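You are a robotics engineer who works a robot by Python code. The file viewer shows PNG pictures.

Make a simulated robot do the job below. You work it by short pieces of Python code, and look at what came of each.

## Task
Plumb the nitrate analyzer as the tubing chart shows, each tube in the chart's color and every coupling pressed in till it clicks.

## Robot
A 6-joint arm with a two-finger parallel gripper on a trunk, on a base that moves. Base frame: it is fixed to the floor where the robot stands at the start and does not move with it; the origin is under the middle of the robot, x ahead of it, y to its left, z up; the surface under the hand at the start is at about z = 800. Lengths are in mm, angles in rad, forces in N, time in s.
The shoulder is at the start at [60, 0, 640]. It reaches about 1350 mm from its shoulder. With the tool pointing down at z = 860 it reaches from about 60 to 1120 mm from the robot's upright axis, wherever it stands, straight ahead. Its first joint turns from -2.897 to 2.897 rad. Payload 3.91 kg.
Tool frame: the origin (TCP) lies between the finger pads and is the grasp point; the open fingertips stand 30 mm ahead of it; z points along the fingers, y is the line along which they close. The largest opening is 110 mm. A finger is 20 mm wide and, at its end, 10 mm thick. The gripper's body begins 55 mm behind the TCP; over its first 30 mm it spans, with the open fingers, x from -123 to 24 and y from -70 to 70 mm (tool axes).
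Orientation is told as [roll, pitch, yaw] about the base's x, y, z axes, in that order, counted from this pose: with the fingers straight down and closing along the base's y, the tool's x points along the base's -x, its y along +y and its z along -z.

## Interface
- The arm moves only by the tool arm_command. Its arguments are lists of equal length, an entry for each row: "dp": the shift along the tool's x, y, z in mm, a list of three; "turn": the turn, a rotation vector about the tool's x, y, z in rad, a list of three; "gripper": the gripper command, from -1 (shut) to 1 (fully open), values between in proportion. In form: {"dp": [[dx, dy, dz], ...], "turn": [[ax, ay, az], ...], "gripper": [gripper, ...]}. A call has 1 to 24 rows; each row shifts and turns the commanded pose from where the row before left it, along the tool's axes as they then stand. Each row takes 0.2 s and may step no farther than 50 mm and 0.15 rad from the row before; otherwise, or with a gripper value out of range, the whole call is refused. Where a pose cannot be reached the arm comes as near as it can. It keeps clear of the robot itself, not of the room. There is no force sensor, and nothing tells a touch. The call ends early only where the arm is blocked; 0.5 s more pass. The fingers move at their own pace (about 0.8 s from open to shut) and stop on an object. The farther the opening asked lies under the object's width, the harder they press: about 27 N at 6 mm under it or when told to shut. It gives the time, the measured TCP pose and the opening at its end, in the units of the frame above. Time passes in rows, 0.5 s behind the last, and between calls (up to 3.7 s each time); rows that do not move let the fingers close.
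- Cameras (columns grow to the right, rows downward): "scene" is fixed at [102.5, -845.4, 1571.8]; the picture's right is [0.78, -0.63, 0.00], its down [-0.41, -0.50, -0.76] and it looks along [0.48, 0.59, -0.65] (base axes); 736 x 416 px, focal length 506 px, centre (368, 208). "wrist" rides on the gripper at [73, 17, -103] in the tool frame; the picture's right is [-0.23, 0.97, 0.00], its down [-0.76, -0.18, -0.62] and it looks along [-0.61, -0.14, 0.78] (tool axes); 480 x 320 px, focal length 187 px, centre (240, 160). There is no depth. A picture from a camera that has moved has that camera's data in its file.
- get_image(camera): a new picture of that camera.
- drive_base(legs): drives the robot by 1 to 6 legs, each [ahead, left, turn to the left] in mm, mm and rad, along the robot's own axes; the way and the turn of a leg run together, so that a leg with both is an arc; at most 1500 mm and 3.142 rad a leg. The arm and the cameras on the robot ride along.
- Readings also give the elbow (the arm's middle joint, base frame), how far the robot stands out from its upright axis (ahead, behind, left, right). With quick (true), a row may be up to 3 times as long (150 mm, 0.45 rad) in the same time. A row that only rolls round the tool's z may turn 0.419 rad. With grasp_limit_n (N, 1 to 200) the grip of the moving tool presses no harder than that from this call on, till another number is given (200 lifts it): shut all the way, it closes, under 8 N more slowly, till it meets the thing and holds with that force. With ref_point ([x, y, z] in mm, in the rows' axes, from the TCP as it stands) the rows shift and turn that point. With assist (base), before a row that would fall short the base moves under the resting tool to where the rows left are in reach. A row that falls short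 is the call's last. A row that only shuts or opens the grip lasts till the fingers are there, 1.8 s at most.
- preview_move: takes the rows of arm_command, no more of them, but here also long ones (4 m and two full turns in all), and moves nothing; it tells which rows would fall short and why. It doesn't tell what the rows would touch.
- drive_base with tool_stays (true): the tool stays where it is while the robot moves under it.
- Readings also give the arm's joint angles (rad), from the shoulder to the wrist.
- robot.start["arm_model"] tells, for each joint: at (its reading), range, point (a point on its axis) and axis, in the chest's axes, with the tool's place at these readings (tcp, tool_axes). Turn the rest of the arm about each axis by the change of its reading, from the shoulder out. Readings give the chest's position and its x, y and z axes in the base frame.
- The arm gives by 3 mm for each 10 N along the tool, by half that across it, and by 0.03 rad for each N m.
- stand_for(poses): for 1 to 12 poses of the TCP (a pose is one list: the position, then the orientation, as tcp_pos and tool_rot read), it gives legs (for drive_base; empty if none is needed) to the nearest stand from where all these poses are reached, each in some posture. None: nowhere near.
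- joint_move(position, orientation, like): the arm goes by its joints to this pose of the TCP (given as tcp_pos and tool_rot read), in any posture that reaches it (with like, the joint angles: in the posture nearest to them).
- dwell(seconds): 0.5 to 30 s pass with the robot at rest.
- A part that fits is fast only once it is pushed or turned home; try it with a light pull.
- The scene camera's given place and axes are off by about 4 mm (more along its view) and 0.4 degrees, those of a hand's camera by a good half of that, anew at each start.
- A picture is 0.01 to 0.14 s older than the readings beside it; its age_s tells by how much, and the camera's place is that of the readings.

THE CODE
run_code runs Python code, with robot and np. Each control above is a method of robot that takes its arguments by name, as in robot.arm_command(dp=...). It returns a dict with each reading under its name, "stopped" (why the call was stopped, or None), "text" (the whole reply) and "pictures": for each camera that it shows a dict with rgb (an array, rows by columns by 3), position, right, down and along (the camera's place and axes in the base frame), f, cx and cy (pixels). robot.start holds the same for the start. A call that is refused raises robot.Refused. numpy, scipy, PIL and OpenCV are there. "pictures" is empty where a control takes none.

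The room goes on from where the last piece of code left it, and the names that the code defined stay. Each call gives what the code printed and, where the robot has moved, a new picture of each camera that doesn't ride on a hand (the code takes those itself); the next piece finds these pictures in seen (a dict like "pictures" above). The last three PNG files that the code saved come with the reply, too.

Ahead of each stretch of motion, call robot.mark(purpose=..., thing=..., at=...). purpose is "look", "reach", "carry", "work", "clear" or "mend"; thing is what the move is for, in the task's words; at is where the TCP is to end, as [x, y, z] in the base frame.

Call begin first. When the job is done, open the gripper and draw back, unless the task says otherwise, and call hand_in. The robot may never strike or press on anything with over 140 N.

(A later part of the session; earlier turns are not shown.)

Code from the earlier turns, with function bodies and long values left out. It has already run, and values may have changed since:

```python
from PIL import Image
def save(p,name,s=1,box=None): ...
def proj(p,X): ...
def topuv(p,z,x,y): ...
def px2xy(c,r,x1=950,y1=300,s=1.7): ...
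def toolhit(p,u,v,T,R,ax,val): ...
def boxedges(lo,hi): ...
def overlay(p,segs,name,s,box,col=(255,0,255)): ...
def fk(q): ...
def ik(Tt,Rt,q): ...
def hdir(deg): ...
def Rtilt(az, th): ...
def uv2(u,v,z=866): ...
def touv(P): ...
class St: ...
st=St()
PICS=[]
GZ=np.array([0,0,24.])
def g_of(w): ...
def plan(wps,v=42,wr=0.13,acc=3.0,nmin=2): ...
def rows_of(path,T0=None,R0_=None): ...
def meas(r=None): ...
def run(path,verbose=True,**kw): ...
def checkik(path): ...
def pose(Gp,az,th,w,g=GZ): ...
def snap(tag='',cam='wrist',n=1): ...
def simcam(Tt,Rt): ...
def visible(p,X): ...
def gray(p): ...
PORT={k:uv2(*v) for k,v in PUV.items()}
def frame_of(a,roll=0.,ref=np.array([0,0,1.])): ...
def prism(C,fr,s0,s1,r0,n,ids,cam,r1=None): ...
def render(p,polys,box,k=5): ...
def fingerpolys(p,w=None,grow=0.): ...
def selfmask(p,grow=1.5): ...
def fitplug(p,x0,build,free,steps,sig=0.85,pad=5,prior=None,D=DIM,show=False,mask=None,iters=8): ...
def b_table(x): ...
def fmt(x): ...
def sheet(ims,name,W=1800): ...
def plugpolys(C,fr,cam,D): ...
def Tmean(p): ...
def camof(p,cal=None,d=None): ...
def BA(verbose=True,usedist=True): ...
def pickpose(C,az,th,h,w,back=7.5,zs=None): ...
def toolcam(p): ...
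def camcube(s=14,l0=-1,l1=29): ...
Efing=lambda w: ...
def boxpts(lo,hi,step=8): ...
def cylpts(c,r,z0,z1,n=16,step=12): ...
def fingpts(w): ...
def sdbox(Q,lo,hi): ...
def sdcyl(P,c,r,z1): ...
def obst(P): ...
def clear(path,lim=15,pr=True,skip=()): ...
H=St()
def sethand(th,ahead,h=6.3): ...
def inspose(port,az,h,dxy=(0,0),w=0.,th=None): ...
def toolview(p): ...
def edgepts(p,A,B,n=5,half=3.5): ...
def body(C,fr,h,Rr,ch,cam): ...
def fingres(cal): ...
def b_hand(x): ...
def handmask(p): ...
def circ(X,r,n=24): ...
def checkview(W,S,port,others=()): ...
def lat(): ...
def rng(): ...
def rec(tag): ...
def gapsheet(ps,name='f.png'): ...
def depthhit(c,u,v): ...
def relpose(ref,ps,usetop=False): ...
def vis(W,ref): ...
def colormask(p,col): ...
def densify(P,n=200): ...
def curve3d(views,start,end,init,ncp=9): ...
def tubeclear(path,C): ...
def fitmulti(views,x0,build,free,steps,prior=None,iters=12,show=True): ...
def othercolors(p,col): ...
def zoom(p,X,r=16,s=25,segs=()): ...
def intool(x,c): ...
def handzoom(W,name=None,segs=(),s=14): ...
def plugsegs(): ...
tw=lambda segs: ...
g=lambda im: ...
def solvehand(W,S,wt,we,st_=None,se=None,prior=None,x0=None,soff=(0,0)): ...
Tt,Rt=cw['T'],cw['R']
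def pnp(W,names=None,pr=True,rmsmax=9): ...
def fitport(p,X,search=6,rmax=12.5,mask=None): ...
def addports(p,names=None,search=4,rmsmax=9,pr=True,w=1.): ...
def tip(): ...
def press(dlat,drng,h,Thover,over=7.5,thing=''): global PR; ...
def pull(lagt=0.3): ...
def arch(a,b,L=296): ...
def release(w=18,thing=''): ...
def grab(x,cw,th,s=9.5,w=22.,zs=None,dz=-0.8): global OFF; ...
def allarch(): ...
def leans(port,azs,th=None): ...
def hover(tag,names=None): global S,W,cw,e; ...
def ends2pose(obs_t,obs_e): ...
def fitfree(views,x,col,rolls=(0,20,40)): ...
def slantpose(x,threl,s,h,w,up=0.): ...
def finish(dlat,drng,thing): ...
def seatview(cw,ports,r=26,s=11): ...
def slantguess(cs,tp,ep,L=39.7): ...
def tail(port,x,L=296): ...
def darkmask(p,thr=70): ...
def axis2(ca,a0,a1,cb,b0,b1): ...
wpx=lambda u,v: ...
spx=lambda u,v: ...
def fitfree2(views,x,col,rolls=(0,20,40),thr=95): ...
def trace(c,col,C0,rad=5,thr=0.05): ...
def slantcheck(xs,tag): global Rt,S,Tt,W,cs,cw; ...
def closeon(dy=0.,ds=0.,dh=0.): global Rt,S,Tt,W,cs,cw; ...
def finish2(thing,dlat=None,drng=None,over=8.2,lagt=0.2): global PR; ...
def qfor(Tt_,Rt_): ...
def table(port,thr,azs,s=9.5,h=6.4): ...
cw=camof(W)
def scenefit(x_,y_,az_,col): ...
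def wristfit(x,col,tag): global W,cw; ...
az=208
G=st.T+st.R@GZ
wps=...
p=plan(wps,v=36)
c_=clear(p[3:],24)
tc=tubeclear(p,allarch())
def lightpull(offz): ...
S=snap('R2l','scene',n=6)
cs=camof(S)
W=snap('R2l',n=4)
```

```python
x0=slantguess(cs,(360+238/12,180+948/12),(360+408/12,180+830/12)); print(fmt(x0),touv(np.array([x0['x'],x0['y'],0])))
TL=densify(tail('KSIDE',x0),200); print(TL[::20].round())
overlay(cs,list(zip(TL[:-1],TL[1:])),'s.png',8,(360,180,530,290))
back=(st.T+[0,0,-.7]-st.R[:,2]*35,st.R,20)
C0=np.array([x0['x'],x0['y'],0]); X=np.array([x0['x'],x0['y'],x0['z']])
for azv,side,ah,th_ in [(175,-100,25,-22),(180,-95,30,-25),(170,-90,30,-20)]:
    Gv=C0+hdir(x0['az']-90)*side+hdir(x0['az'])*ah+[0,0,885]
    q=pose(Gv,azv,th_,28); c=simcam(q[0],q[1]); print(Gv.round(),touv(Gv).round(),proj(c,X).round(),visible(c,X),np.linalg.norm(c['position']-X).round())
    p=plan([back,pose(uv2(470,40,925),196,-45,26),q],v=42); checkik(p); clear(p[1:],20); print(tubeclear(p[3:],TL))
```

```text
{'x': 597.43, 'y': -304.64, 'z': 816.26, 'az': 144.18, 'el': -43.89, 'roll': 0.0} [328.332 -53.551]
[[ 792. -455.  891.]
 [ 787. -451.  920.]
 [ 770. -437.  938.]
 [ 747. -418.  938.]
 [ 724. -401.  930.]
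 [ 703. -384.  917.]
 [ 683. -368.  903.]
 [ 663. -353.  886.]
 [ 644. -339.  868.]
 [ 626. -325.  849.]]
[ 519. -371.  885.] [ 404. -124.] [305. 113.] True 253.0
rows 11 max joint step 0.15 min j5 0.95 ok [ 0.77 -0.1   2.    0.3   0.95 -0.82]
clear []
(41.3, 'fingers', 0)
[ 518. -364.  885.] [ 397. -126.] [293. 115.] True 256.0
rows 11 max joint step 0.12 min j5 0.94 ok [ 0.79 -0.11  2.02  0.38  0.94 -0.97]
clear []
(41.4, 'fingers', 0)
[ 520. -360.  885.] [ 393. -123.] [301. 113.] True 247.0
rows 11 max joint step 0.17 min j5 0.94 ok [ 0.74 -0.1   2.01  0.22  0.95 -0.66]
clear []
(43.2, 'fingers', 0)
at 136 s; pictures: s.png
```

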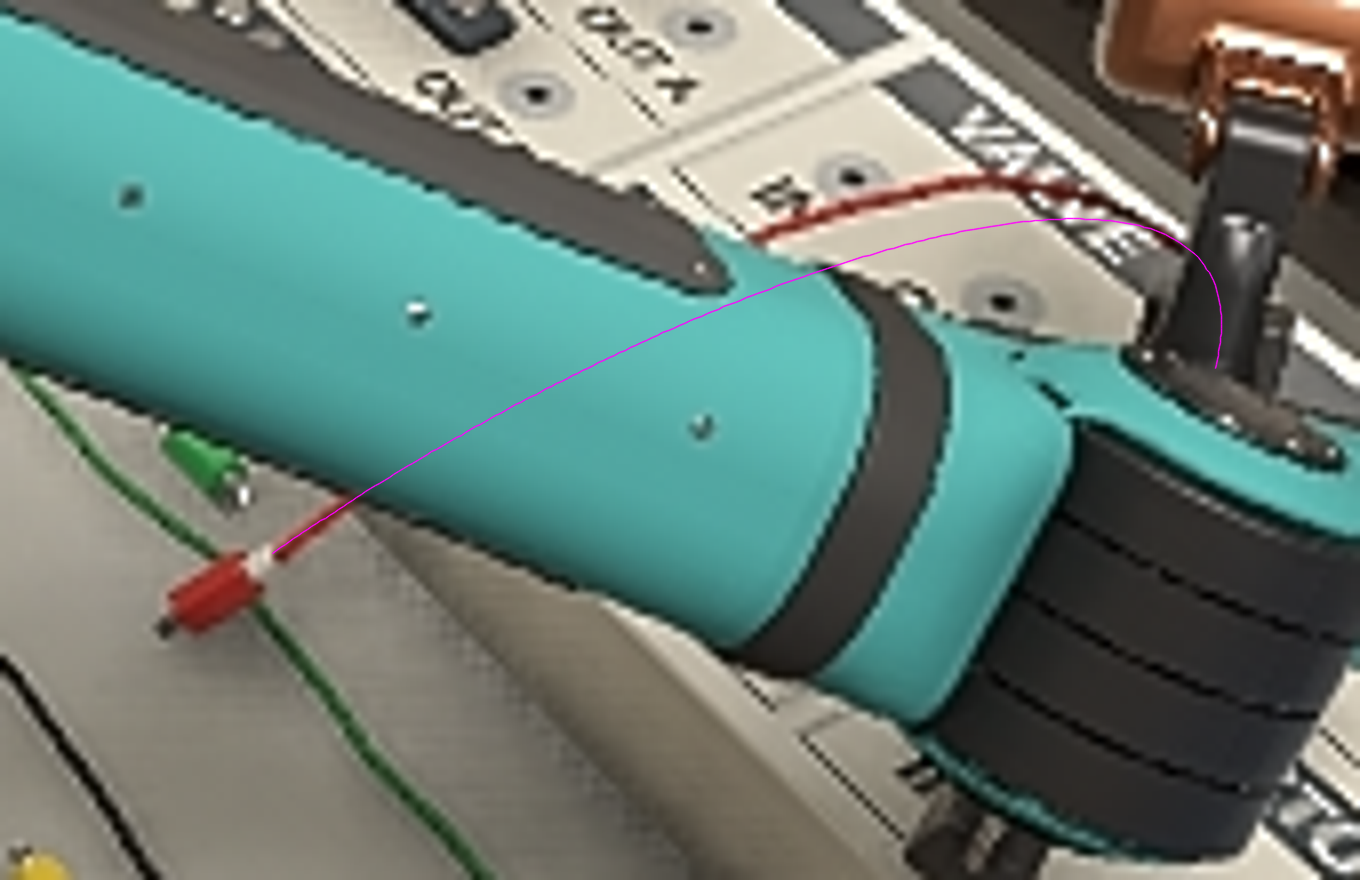

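```python
Hs=dict(vars(H)); OFF=np.array([-1.5,1.2,1.0]); qa=slantpose(x0,32,11,5.5,28,up=48)
TLh=TL+np.c_[np.zeros((200,2)),12*np.sin(np.linspace(0,np.pi,200))]
wps=[back,pose(uv2(475,45,922),197,-46,26),pose(uv2(400,-62,905),166,-22,28),qa]
p=plan(wps,v=40); checkik(p); c_=clear(p[1:],20); tc=[tubeclear([k],TLh)[0] for k in p[2:]]; print(tc)
if min(tc)>12 and all(c[0]>8 for c in c_):
    H.port='KSIDE'; back=release(20,'red coupling in COIL SIDE'); p=plan([back]+wps[1:],v=40)
    robot.mark(purpose='reach',thing='second red tube, second coupling',at=slantpose(x0,32,11,5.5,28)[0].round().tolist()); run(p)
    W=snap('R2l top',n=4); c1=camof(W); S=snap('R2l','scene',n=6); cs=camof(S); X=np.array([x0['x'],x0['y'],x0['z']])
    sheet([zoom(c1,X,24,18),zoom(cs,X,14,30)],'f.png'); save(W,'w.png',3); save(S,'s.png',10,(360,170,530,290))
```

```text
rows 15 max joint step 0.20 min j5 0.91 ok [ 0.51 -0.02  1.93 -0.03  1.02  0.13]
clear []
[45.2, 48.6, 55.9, 62.1, 65.7, 67.1, 66.0, 61.2, 52.3, 43.6, 38.2, 36.2, 36.7]
w 19.4
t 141.5 rows 15 tcp [ 587.2 -296.9  893. ] err [-0.3  0.7 -0.2] rot err [0.002 0.003 0.005] w 27.5 
box (215, 79, 263, 127) 18
box (372, 240, 400, 268) 30
at 142 s; pictures: scene, f.png, w.png, s.png
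```

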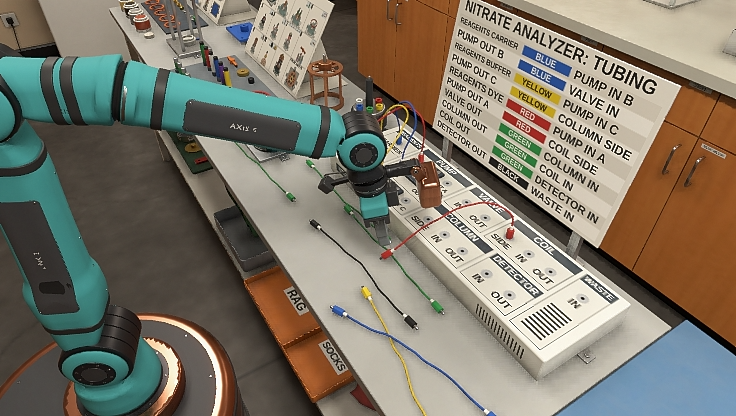

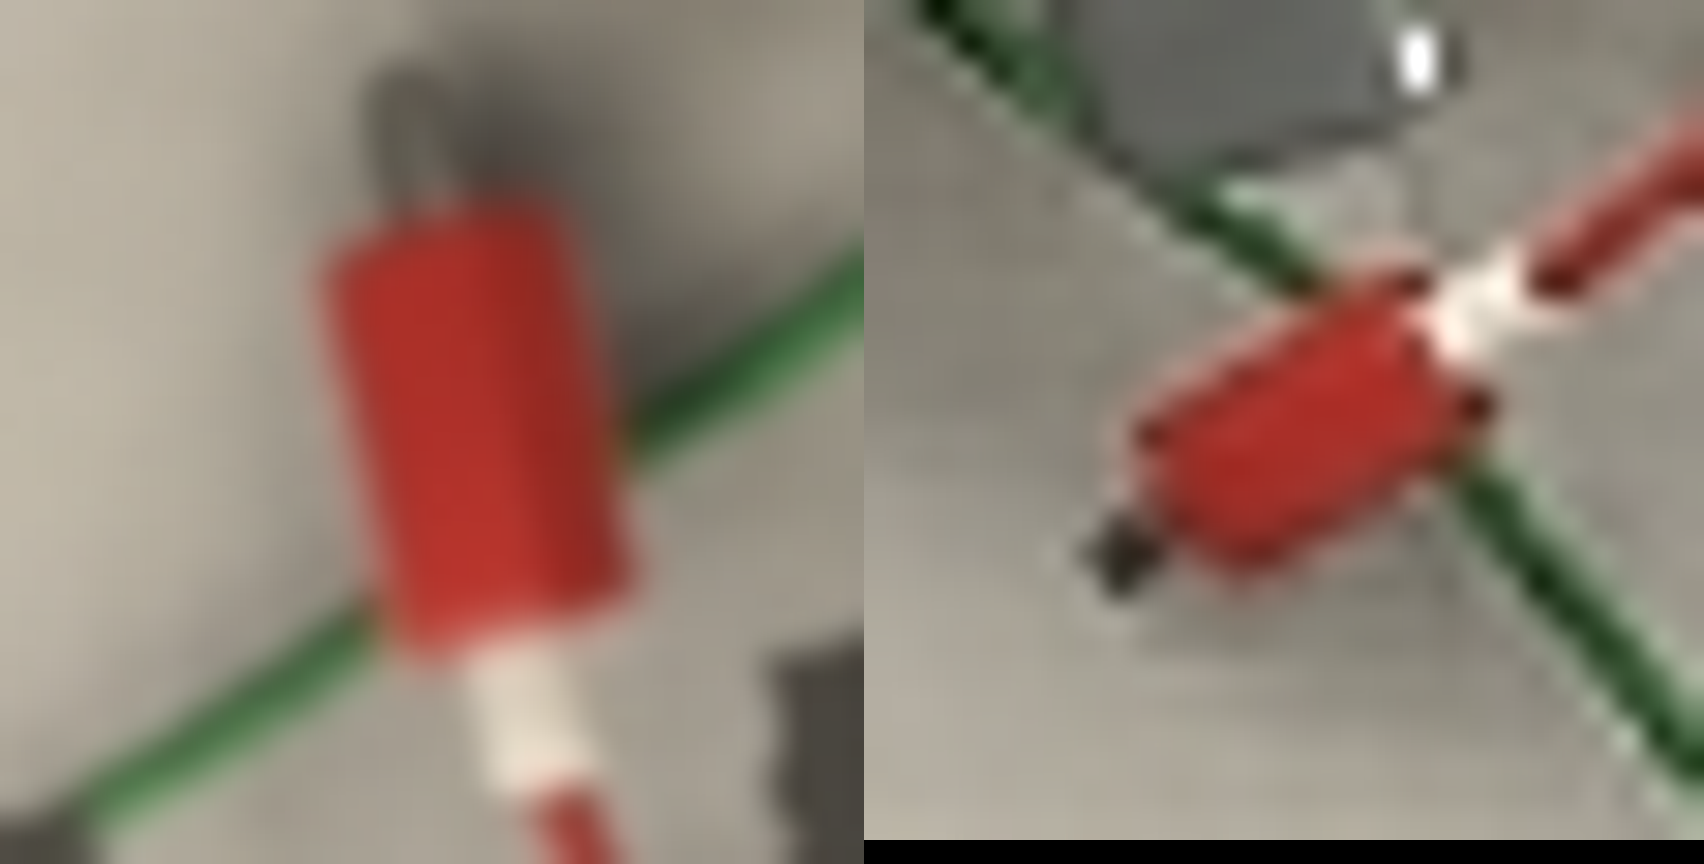

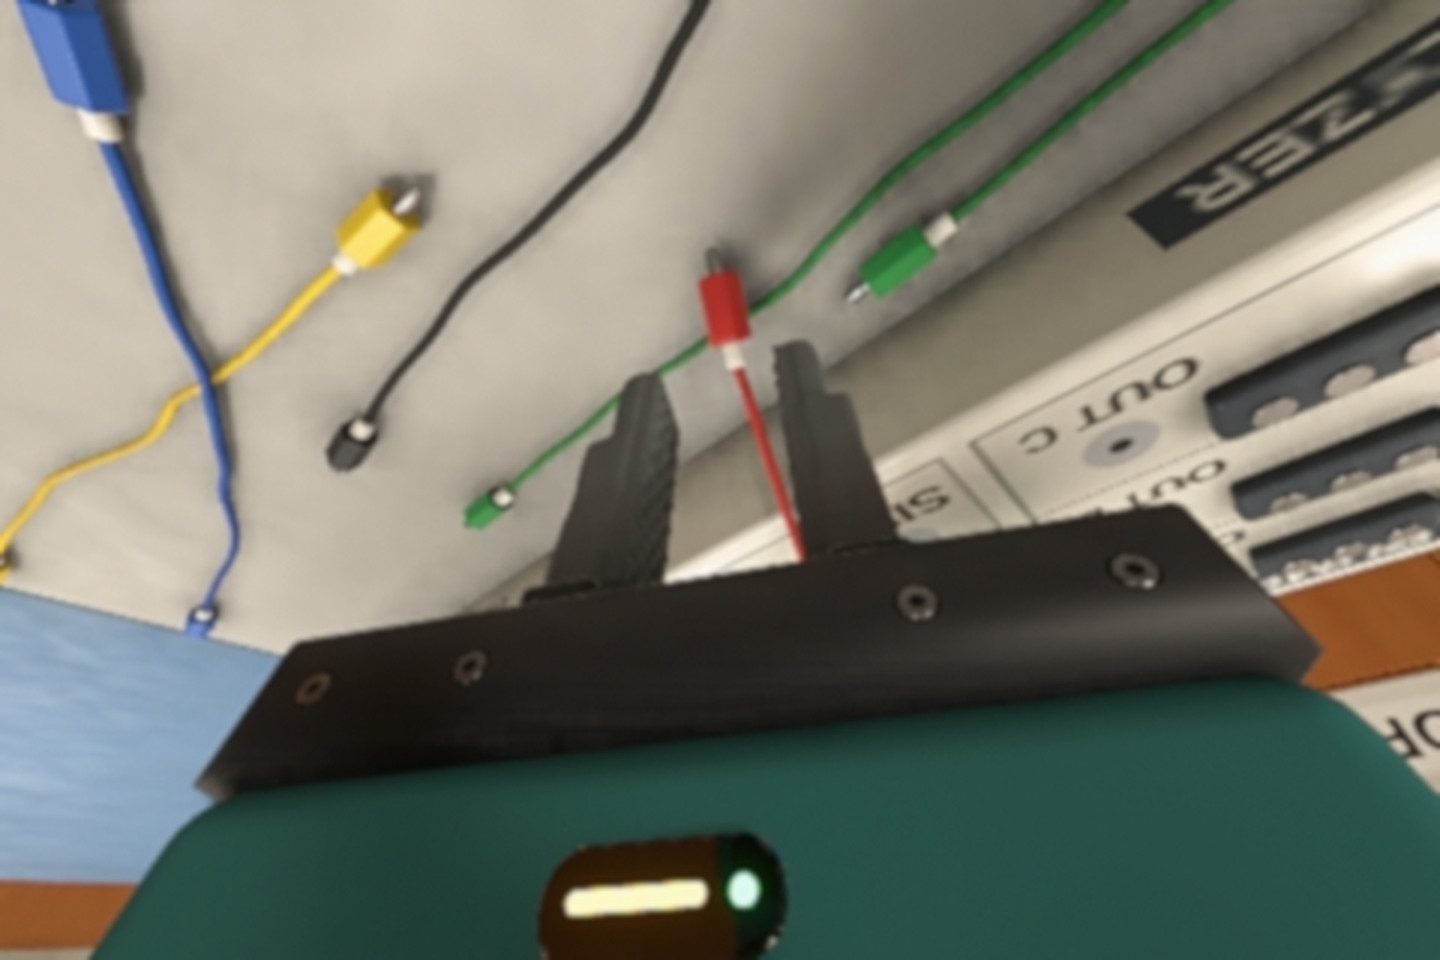

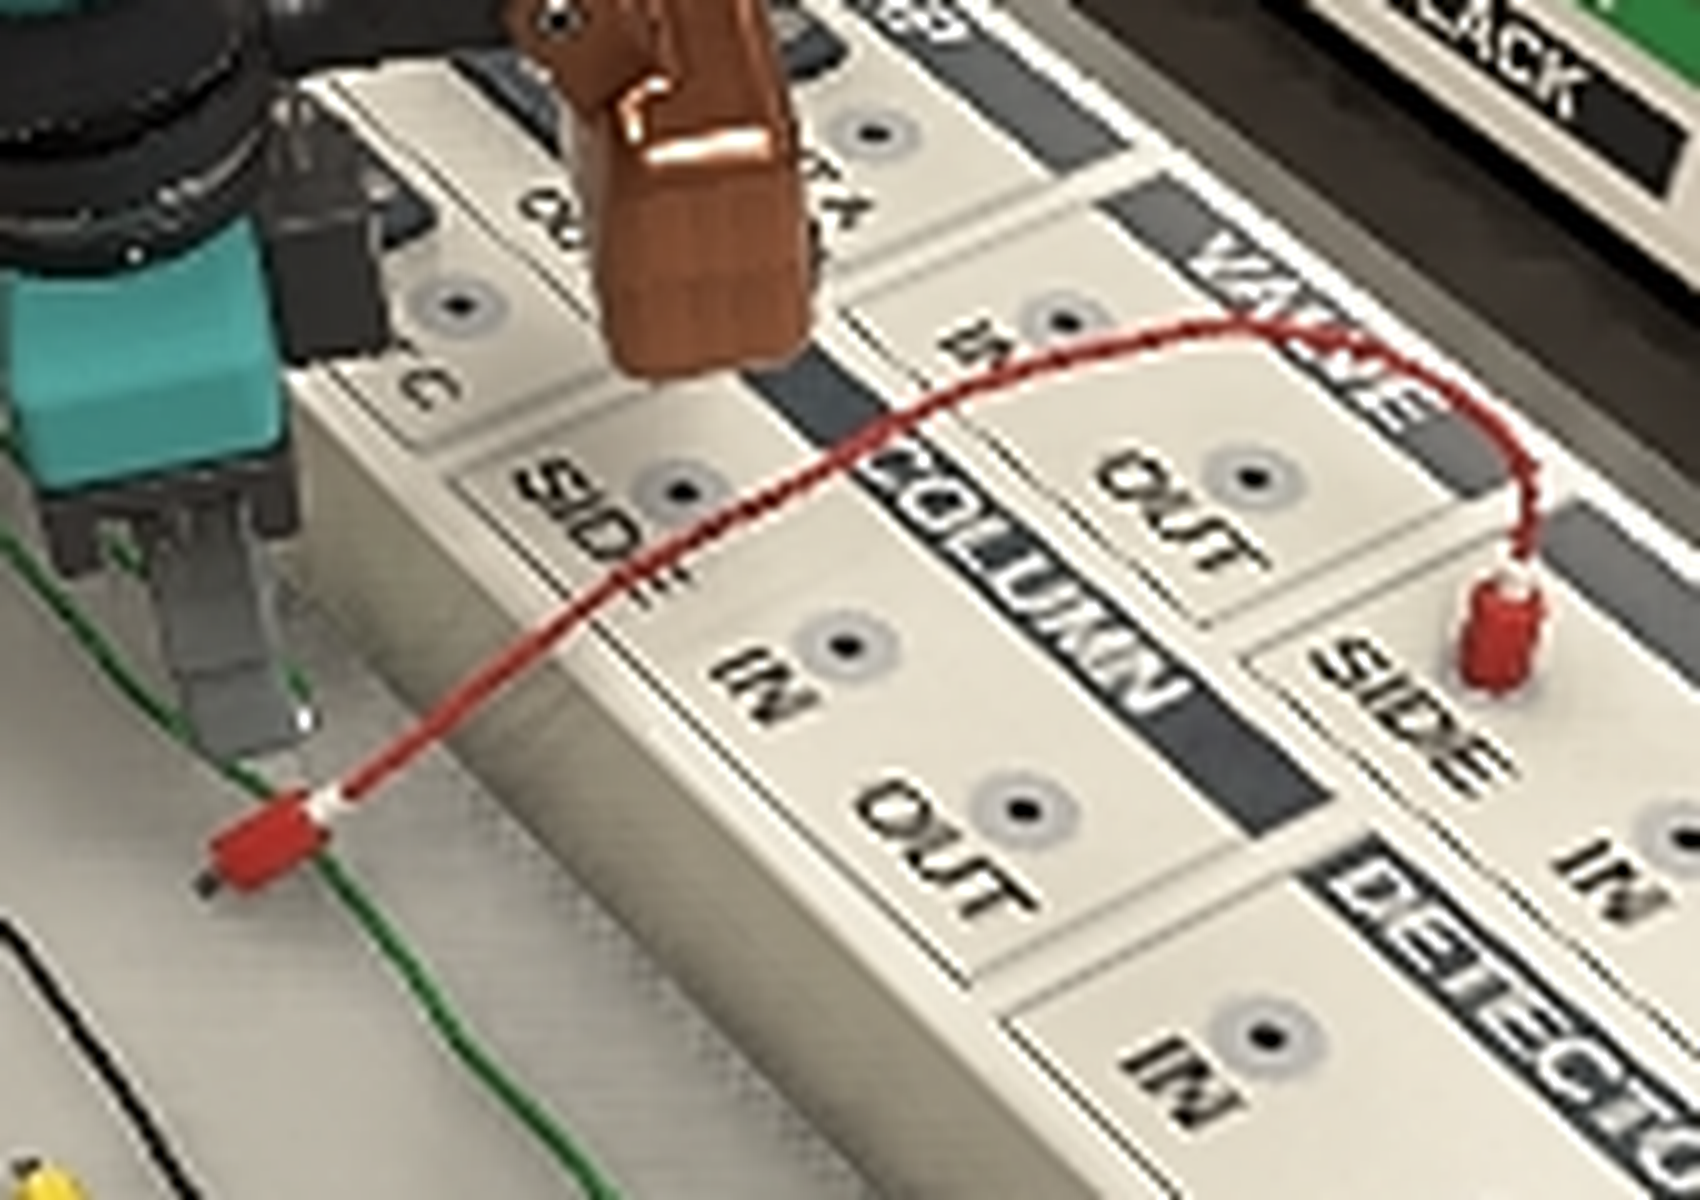

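```python
wpx=lambda u,v:(215+u/18,79+v/18); spx=lambda u,v:(372+(u-864)/30,240+v/30)
x=ends2pose([(c1,*wpx(402,70)),(cs,*spx(1100,565))],[(c1,*wpx(555,790)),(cs,*spx(1525,295))])
xs=fitfree2([c1,cs],x,'red',thr=0)
Cc,fr,_=b_table(xs)
sp=np.array([(350,792),(430,728),(520,660),(610,592),(700,535),(800,480),(900,420),(1000,378),(1100,350),(1200,330),(1300,332),(1380,358),(1460,400),(1515,450),(1530,510)])/10+[360,170]
wp=np.array([(742,380),(758,425),(775,470),(790,515),(802,555)])/3
Wprev=[p_ for p_ in PICS if p_['tag']=='R2l' and p_['cam']=='wrist'][-1]
wq=np.array([(1185,497),(1250,474),(1310,446),(1370,415),(1435,382),(745,475)])/3
TL=curve3d([(cs,sp),(c1,wp),(camof(Wprev),wq)],PORT['KSIDE']+[0,0,31],Cc-fr[0]*19.7,TL); print(TL[::25].round())
def boxgap(q,TL):
    Q=(TL-(q[0]+OFF))@q[1]; k=(Q[:,0]<-80)&(Q[:,0]>-128); i=np.argmin(Q[k][:,2]); return Q[k][i].round(1)
for thr in (28,31,34):
    q=slantpose(xs,thr,11,5.5,25); print(thr,'tube under box (z>-46 clear)',boxgap(q,TL),clear([q],15,pr=False))
```

```text
ends [ 587.1 -295.1  801.4] [ 611.2 -311.8  826.8] len 38.7 [[-0.2, -0.3], [0.1, -0.1], [-0.6, -0.9], [0.3, -0.4]] {'x': 599.25, 'y': -303.54, 'z': 814.18, 'az': 145.24, 'el': -40.94, 'roll': 0.0}
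{'x': 600.54, 'y': -303.9, 'z': 814.17, 'az': 142.22, 'el': -43.01, 'roll': -15.83, 'rms': [12.53, 18.49], 'sd': [0.15, 0.12, 0.18, 0.58, 0.76, 2.45]}
{'x': 600.84, 'y': -303.87, 'z': 814.09, 'az': 141.6, 'el': -43.64, 'roll': 31.19, 'rms': [12.31, 19.56], 'sd': [0.18, 0.15, 0.23, 0.62, 0.88, 2.63]}
{'x': 600.62, 'y': -303.96, 'z': 814.1, 'az': 142.07, 'el': -43.51, 'roll': 42.0, 'rms': [12.5, 18.93], 'sd': [0.16, 0.13, 0.21, 0.58, 0.81, 2.35]}
len 290.0 rms 0.26
[[ 792. -455.  891.]
 [ 800. -439.  909.]
 [ 792. -420.  918.]
 [ 776. -402.  923.]
 [ 757. -388.  923.]
 [ 737. -375.  919.]
 [ 718. -363.  909.]
 [ 700. -353.  897.]
 [ 681. -344.  885.]
 [ 663. -335.  872.]
 [ 646. -327.  857.]
 [ 629. -319.  842.]]
28 tube under box (z>-46 clear) [-127.9   23.8  -21.2] [(12.3, ('fingers', 'table'), 0)]
31 tube under box (z>-46 clear) [-127.7   24.2  -28.2] [(13.3, ('fingers', 'table'), 0)]
34 tube under box (z>-46 clear) [-127.2   24.6  -35.4] [(14.3, ('fingers', 'table'), 0)]
at 142 s; pictures: f.png
```

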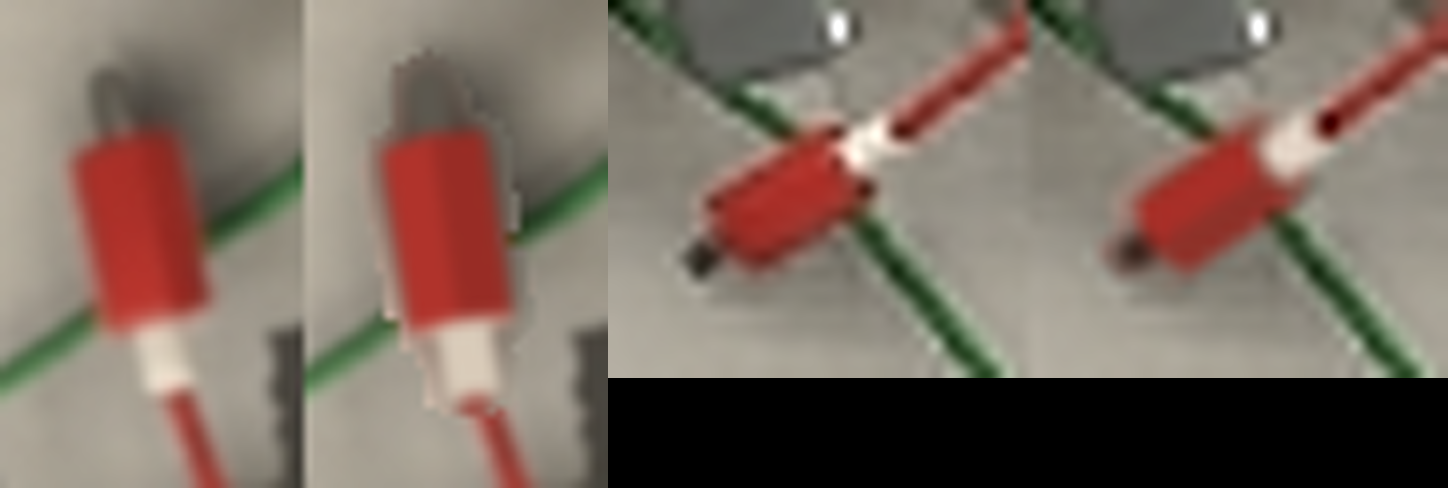

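```python
xs=dict(x=600.1,y=-303.8,z=814.3,az=143.3,el=-42.4,roll=0.)
OFF=np.r_[0.5*(c1['T']-st.T)[:2]+0.5*np.array([-1,1.]),0.3]
qb=slantpose(xs,34.5,11,6,25); qa=slantpose(xs,34.5,11,6,25,up=20)
p=plan([qa,qb],v=14,wr=0.06); checkik(p); clear(p,12)
run(p); slantcheck(xs,'R2l at')
```

```text
rows 6 max joint step 0.02 min j5 1.01 ok [ 0.51  0.04  1.95 -0.02  1.01  0.14]
clear []
t 143.2 rows 6 tcp [ 598.7 -303.5  844.1] err [-0.3  0.1 -1.2] rot err [-0.003  0.002 -0.001] w 24.7 
box (373, 240, 401, 268) 30
{'s': 10.14, 'h': 8.04, 'y': 0.46, 'th': 34.49, 'yaw': 0.11}
at 143 s; pictures: scene, f.png
```

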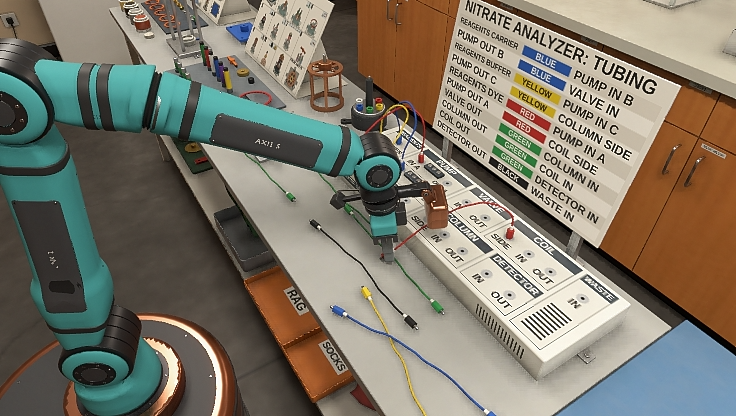

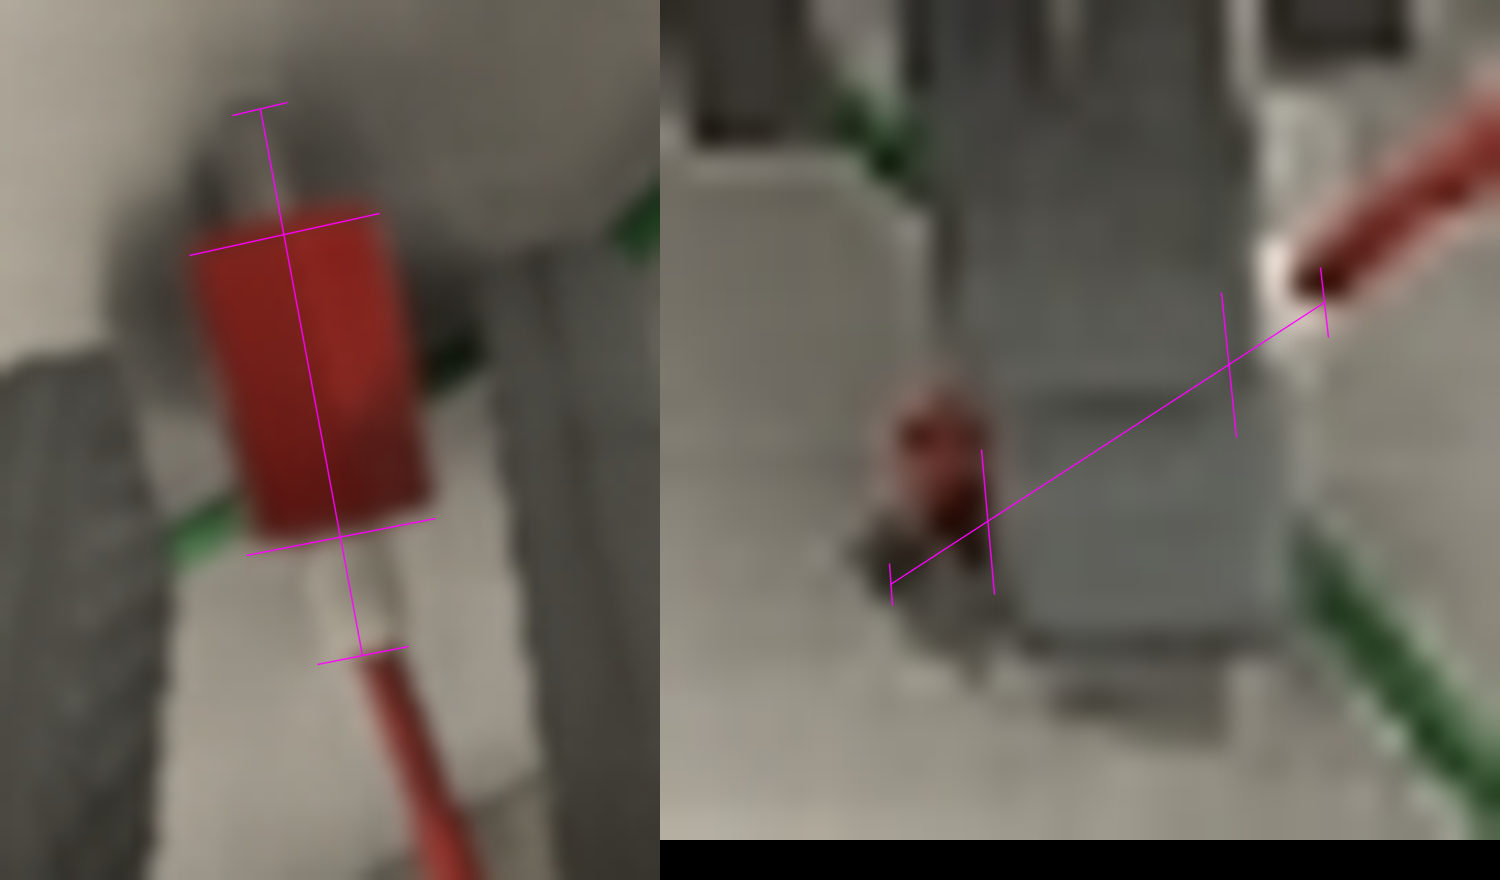

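```python
sethand(34.5,11.6,8.2); closeon()
```

```text
width 13.4
box (373, 240, 401, 268) 30
at 144 s; pictures: scene, f.png
```

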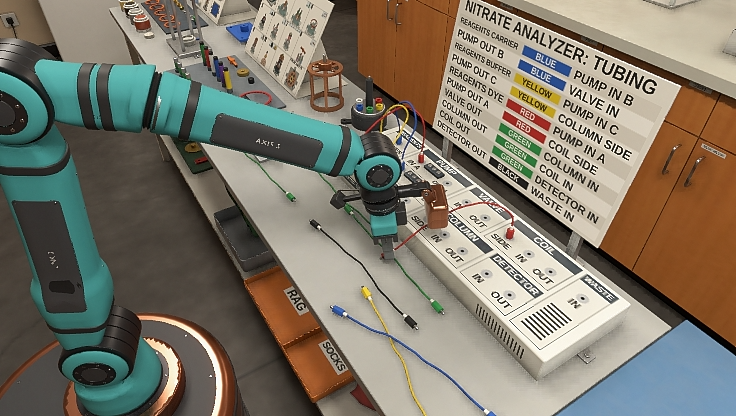

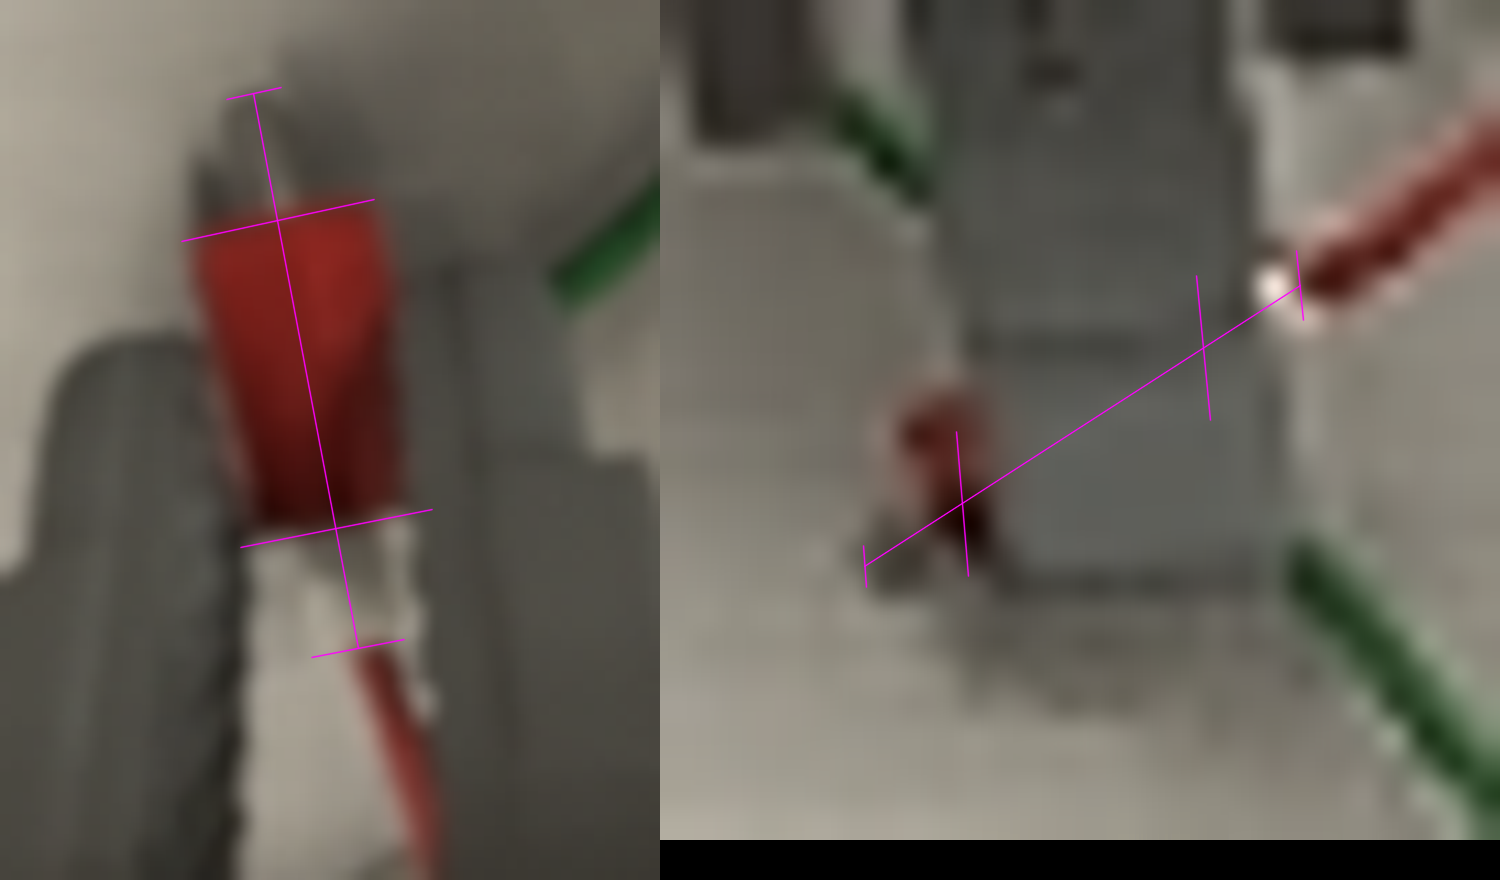

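```python
def fingsegs(w,side=-1):
    y0,y1=side*w/2,side*(w/2+10); P=lambda x_,y_,z_:np.array([x_,y_,z_],float)
    return [(P(-10,y1,8),P(-10,y1,30)),(P(-10,y1,30),P(10,y1,30)),(P(10,y1,30),P(10,y1,8)),(P(-10,y1,8),P(10,y1,8)),(P(-10,y0,-30),P(-10,y0,30)),(P(10,y0,-30),P(10,y0,30))]
im=zoom(cs,Tt+Rt@H.c,16,40,tw(plugsegs()+fingsegs(13.4))); Image.fromarray(g(im)).save('f.png')
H.y=.8; H.port='OUTA'; OFF=np.array([-1.8,1.4,0.2]); az=186
G=st.T+st.R@GZ
wps=[pose(G+[-4,2,55],148,-14,0),pose(uv2(295,10,945),168,-34,0),pose(uv2(262,115,942),182,-51,0),inspose('OUTA',az,26),inspose('OUTA',az,10)]
p=plan(wps,v=34); checkik(p); c_=clear(p[2:],24); tc=tubeclear(p,allarch()); print(tc)
print('collar to KSIDE',[int(np.linalg.norm(k[0]+k[1]@(H.c-20*H.a)-PORT['KSIDE']-[0,0,31])) for k in p])
```

```text
box (371, 238, 403, 270) 40
rows 14 max joint step 0.21 min j5 0.50 ok [ 0.45  0.13  1.89  1.12  0.5  -1.41]
clear [(15.1, ('fingers', 'blocks'), 11)]
(63.4, 'body', 13)
collar to KSIDE [237, 235, 235, 233, 230, 226, 221, 214, 208, 206, 206, 207, 205, 204]
at 144 s; pictures: f.png
```

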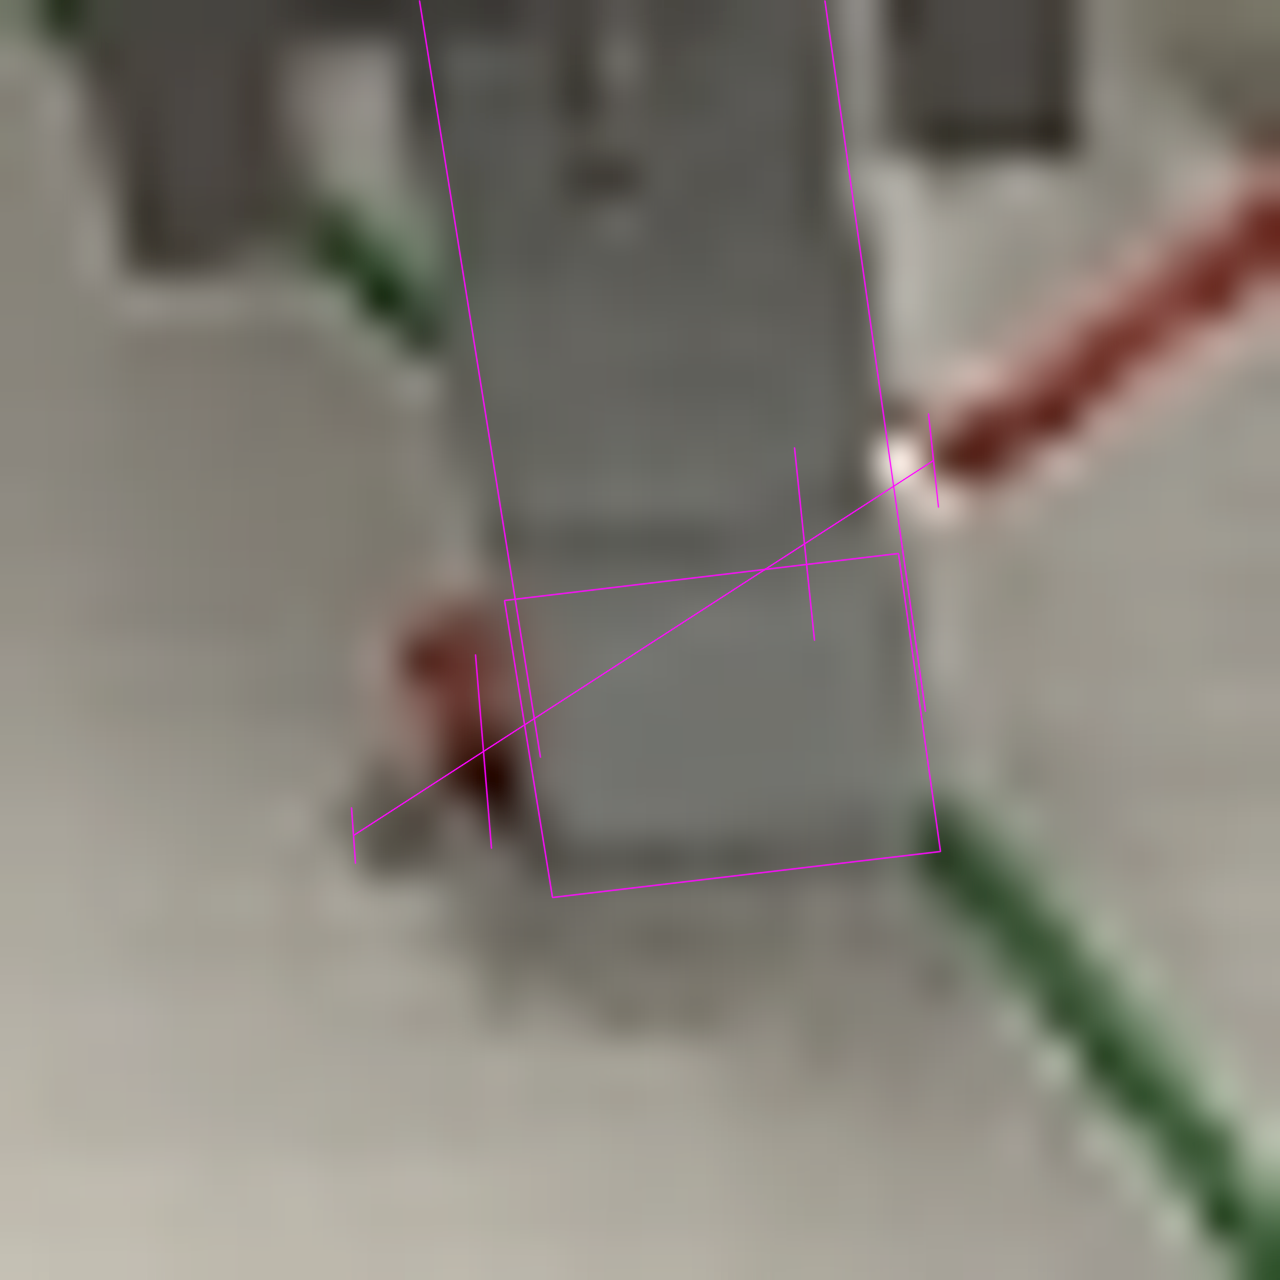

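```python
sethand(34.5,11.6,7.4)
wps=wps[:3]+[inspose('OUTA',az,26),inspose('OUTA',az,10)]; p=plan(wps,v=34)
robot.mark(purpose='carry',thing='red tube to PUMP OUT A',at=p[-1][0].round().tolist()); run(p); hover('OUTA')
```

```text
t 147.3 rows 14 tcp [ 797.9 -255.2  909.8] err [-3.6  1.2 -0.3] rot err [-0.001  0.003 -0.   ] w 13.4 
pnp ['OUTA', 'VIN'] [-2.  -0.1 -0.5  0.1  1.2 -0.9] res [ 0.32 -0.07 -0.3   0.04]
lat -0.39 rng -3.34 z 8.19 off [-4.9  0.7 -1.5]
tip-port [-3.28 -0.74  8.19] axis [-0.004 -0.001 -1.   ]
at 147 s; pictures: scene, f.png
```

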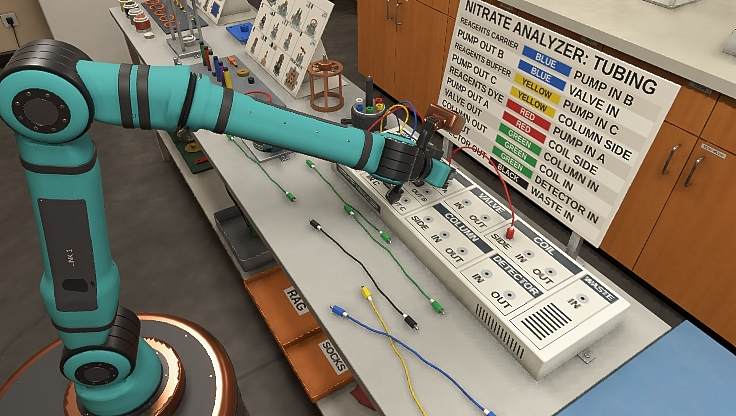

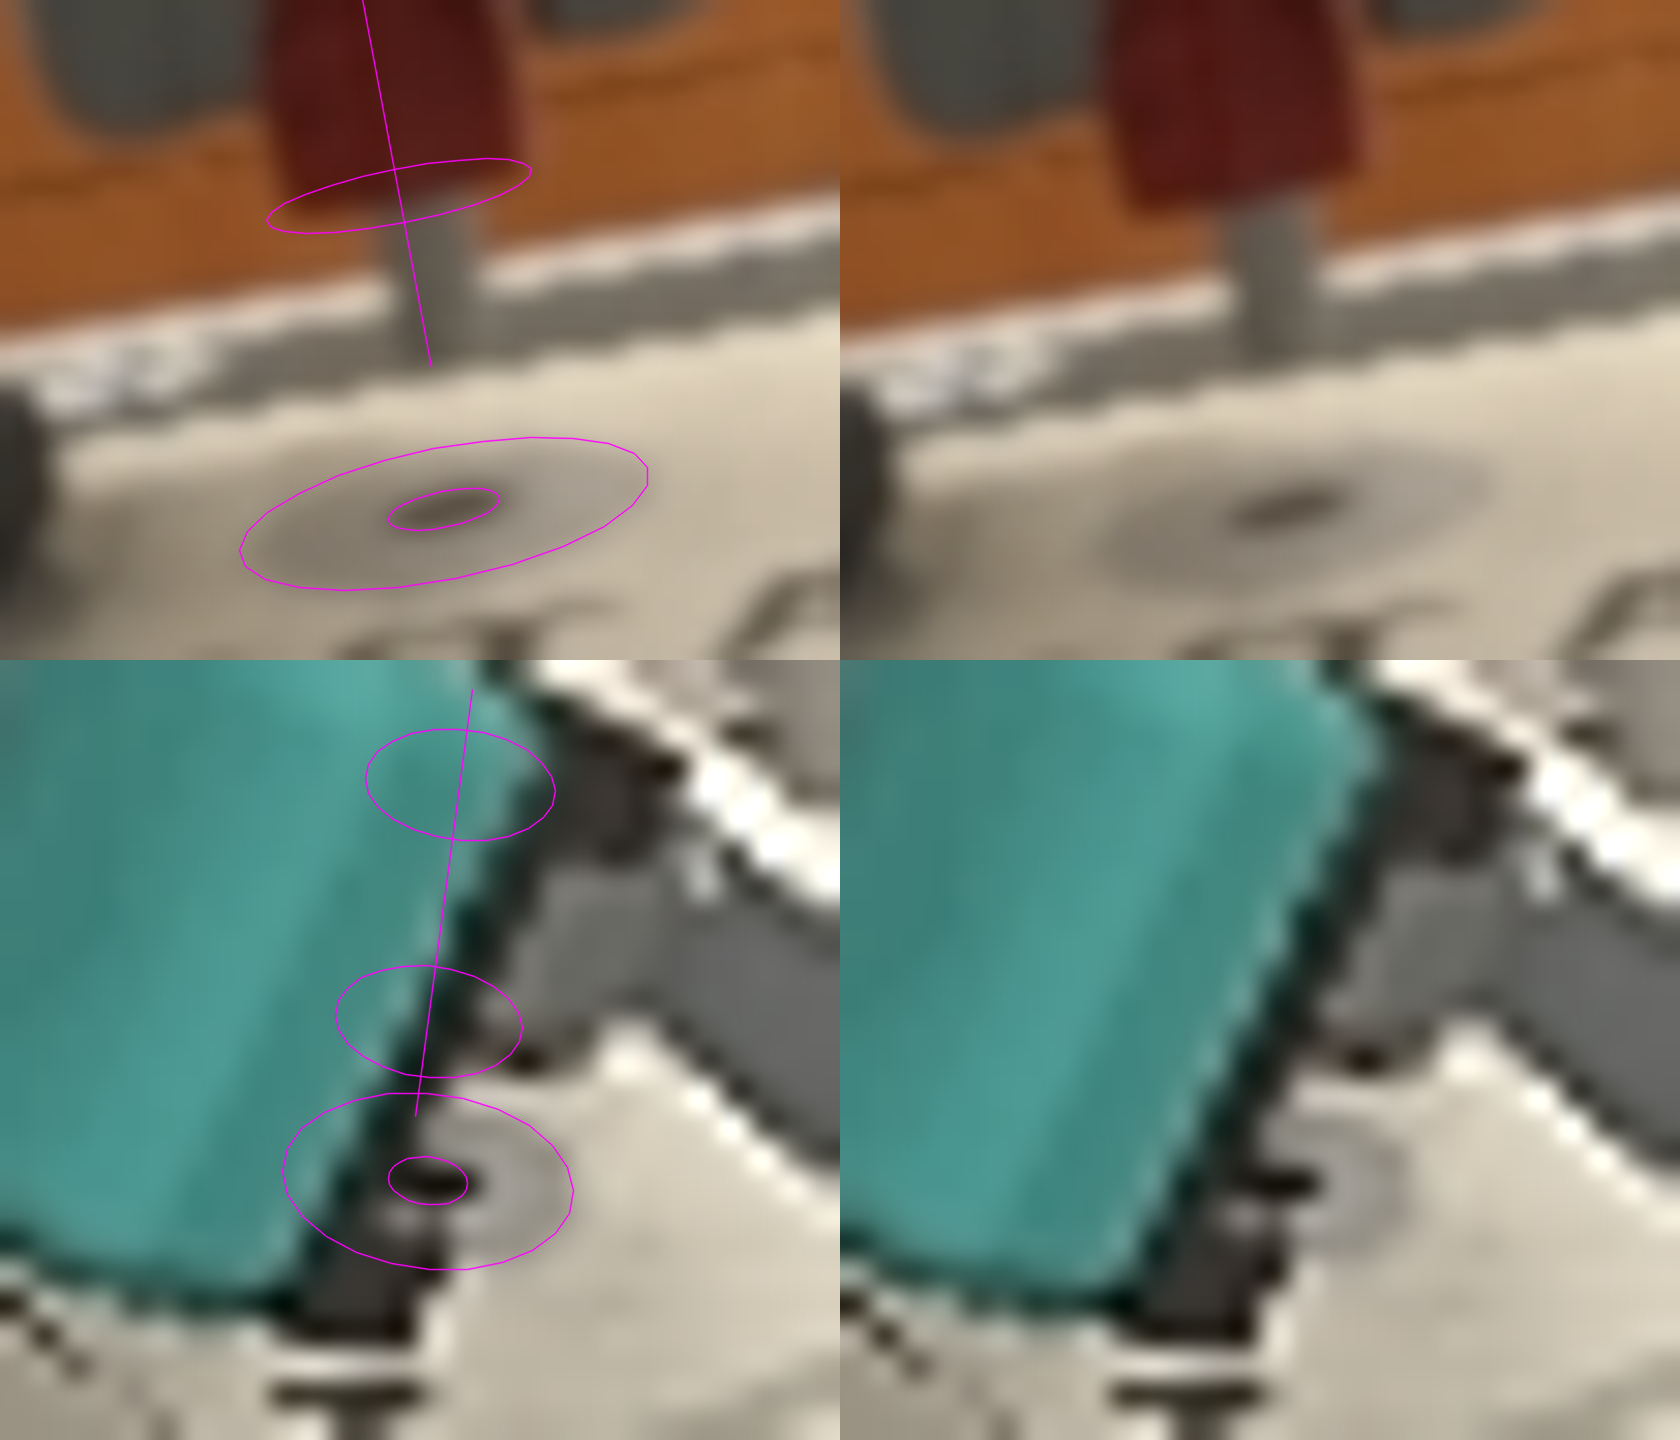

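```python
cs=camof(S); Tt,Rt=cw['T'],cw['R']
im=zoom(cs,PORT['OUTA']+[0,0,25],20,30,tw(plugsegs()+fingsegs(13.4)+boxedges((-24,-57,-100),(24,57,-55)))+circ(PORT['OUTA'],11))
segs=[]
for k in ('OUTA','VIN','VOUT','OUTB','INA','INB'): segs+=circ(PORT[k],11)+circ(PORT[k],3)
for k in ('INA','INB','CARRIER'): segs+=circ(PORT[k]+[0,0,22],7.3)
Image.fromarray(g(im)).save('f.png'); overlay(cw,segs,'w.png',4,(0,0,480,220))
print(Tmean(W)-st.T, fk(st.q)[0]-st.T)
```

```text
box (428, 154, 468, 194) 30
[-2.949  0.806 -1.049] [-7.17   1.371  1.855]
at 147 s; pictures: f.png, w.png
```

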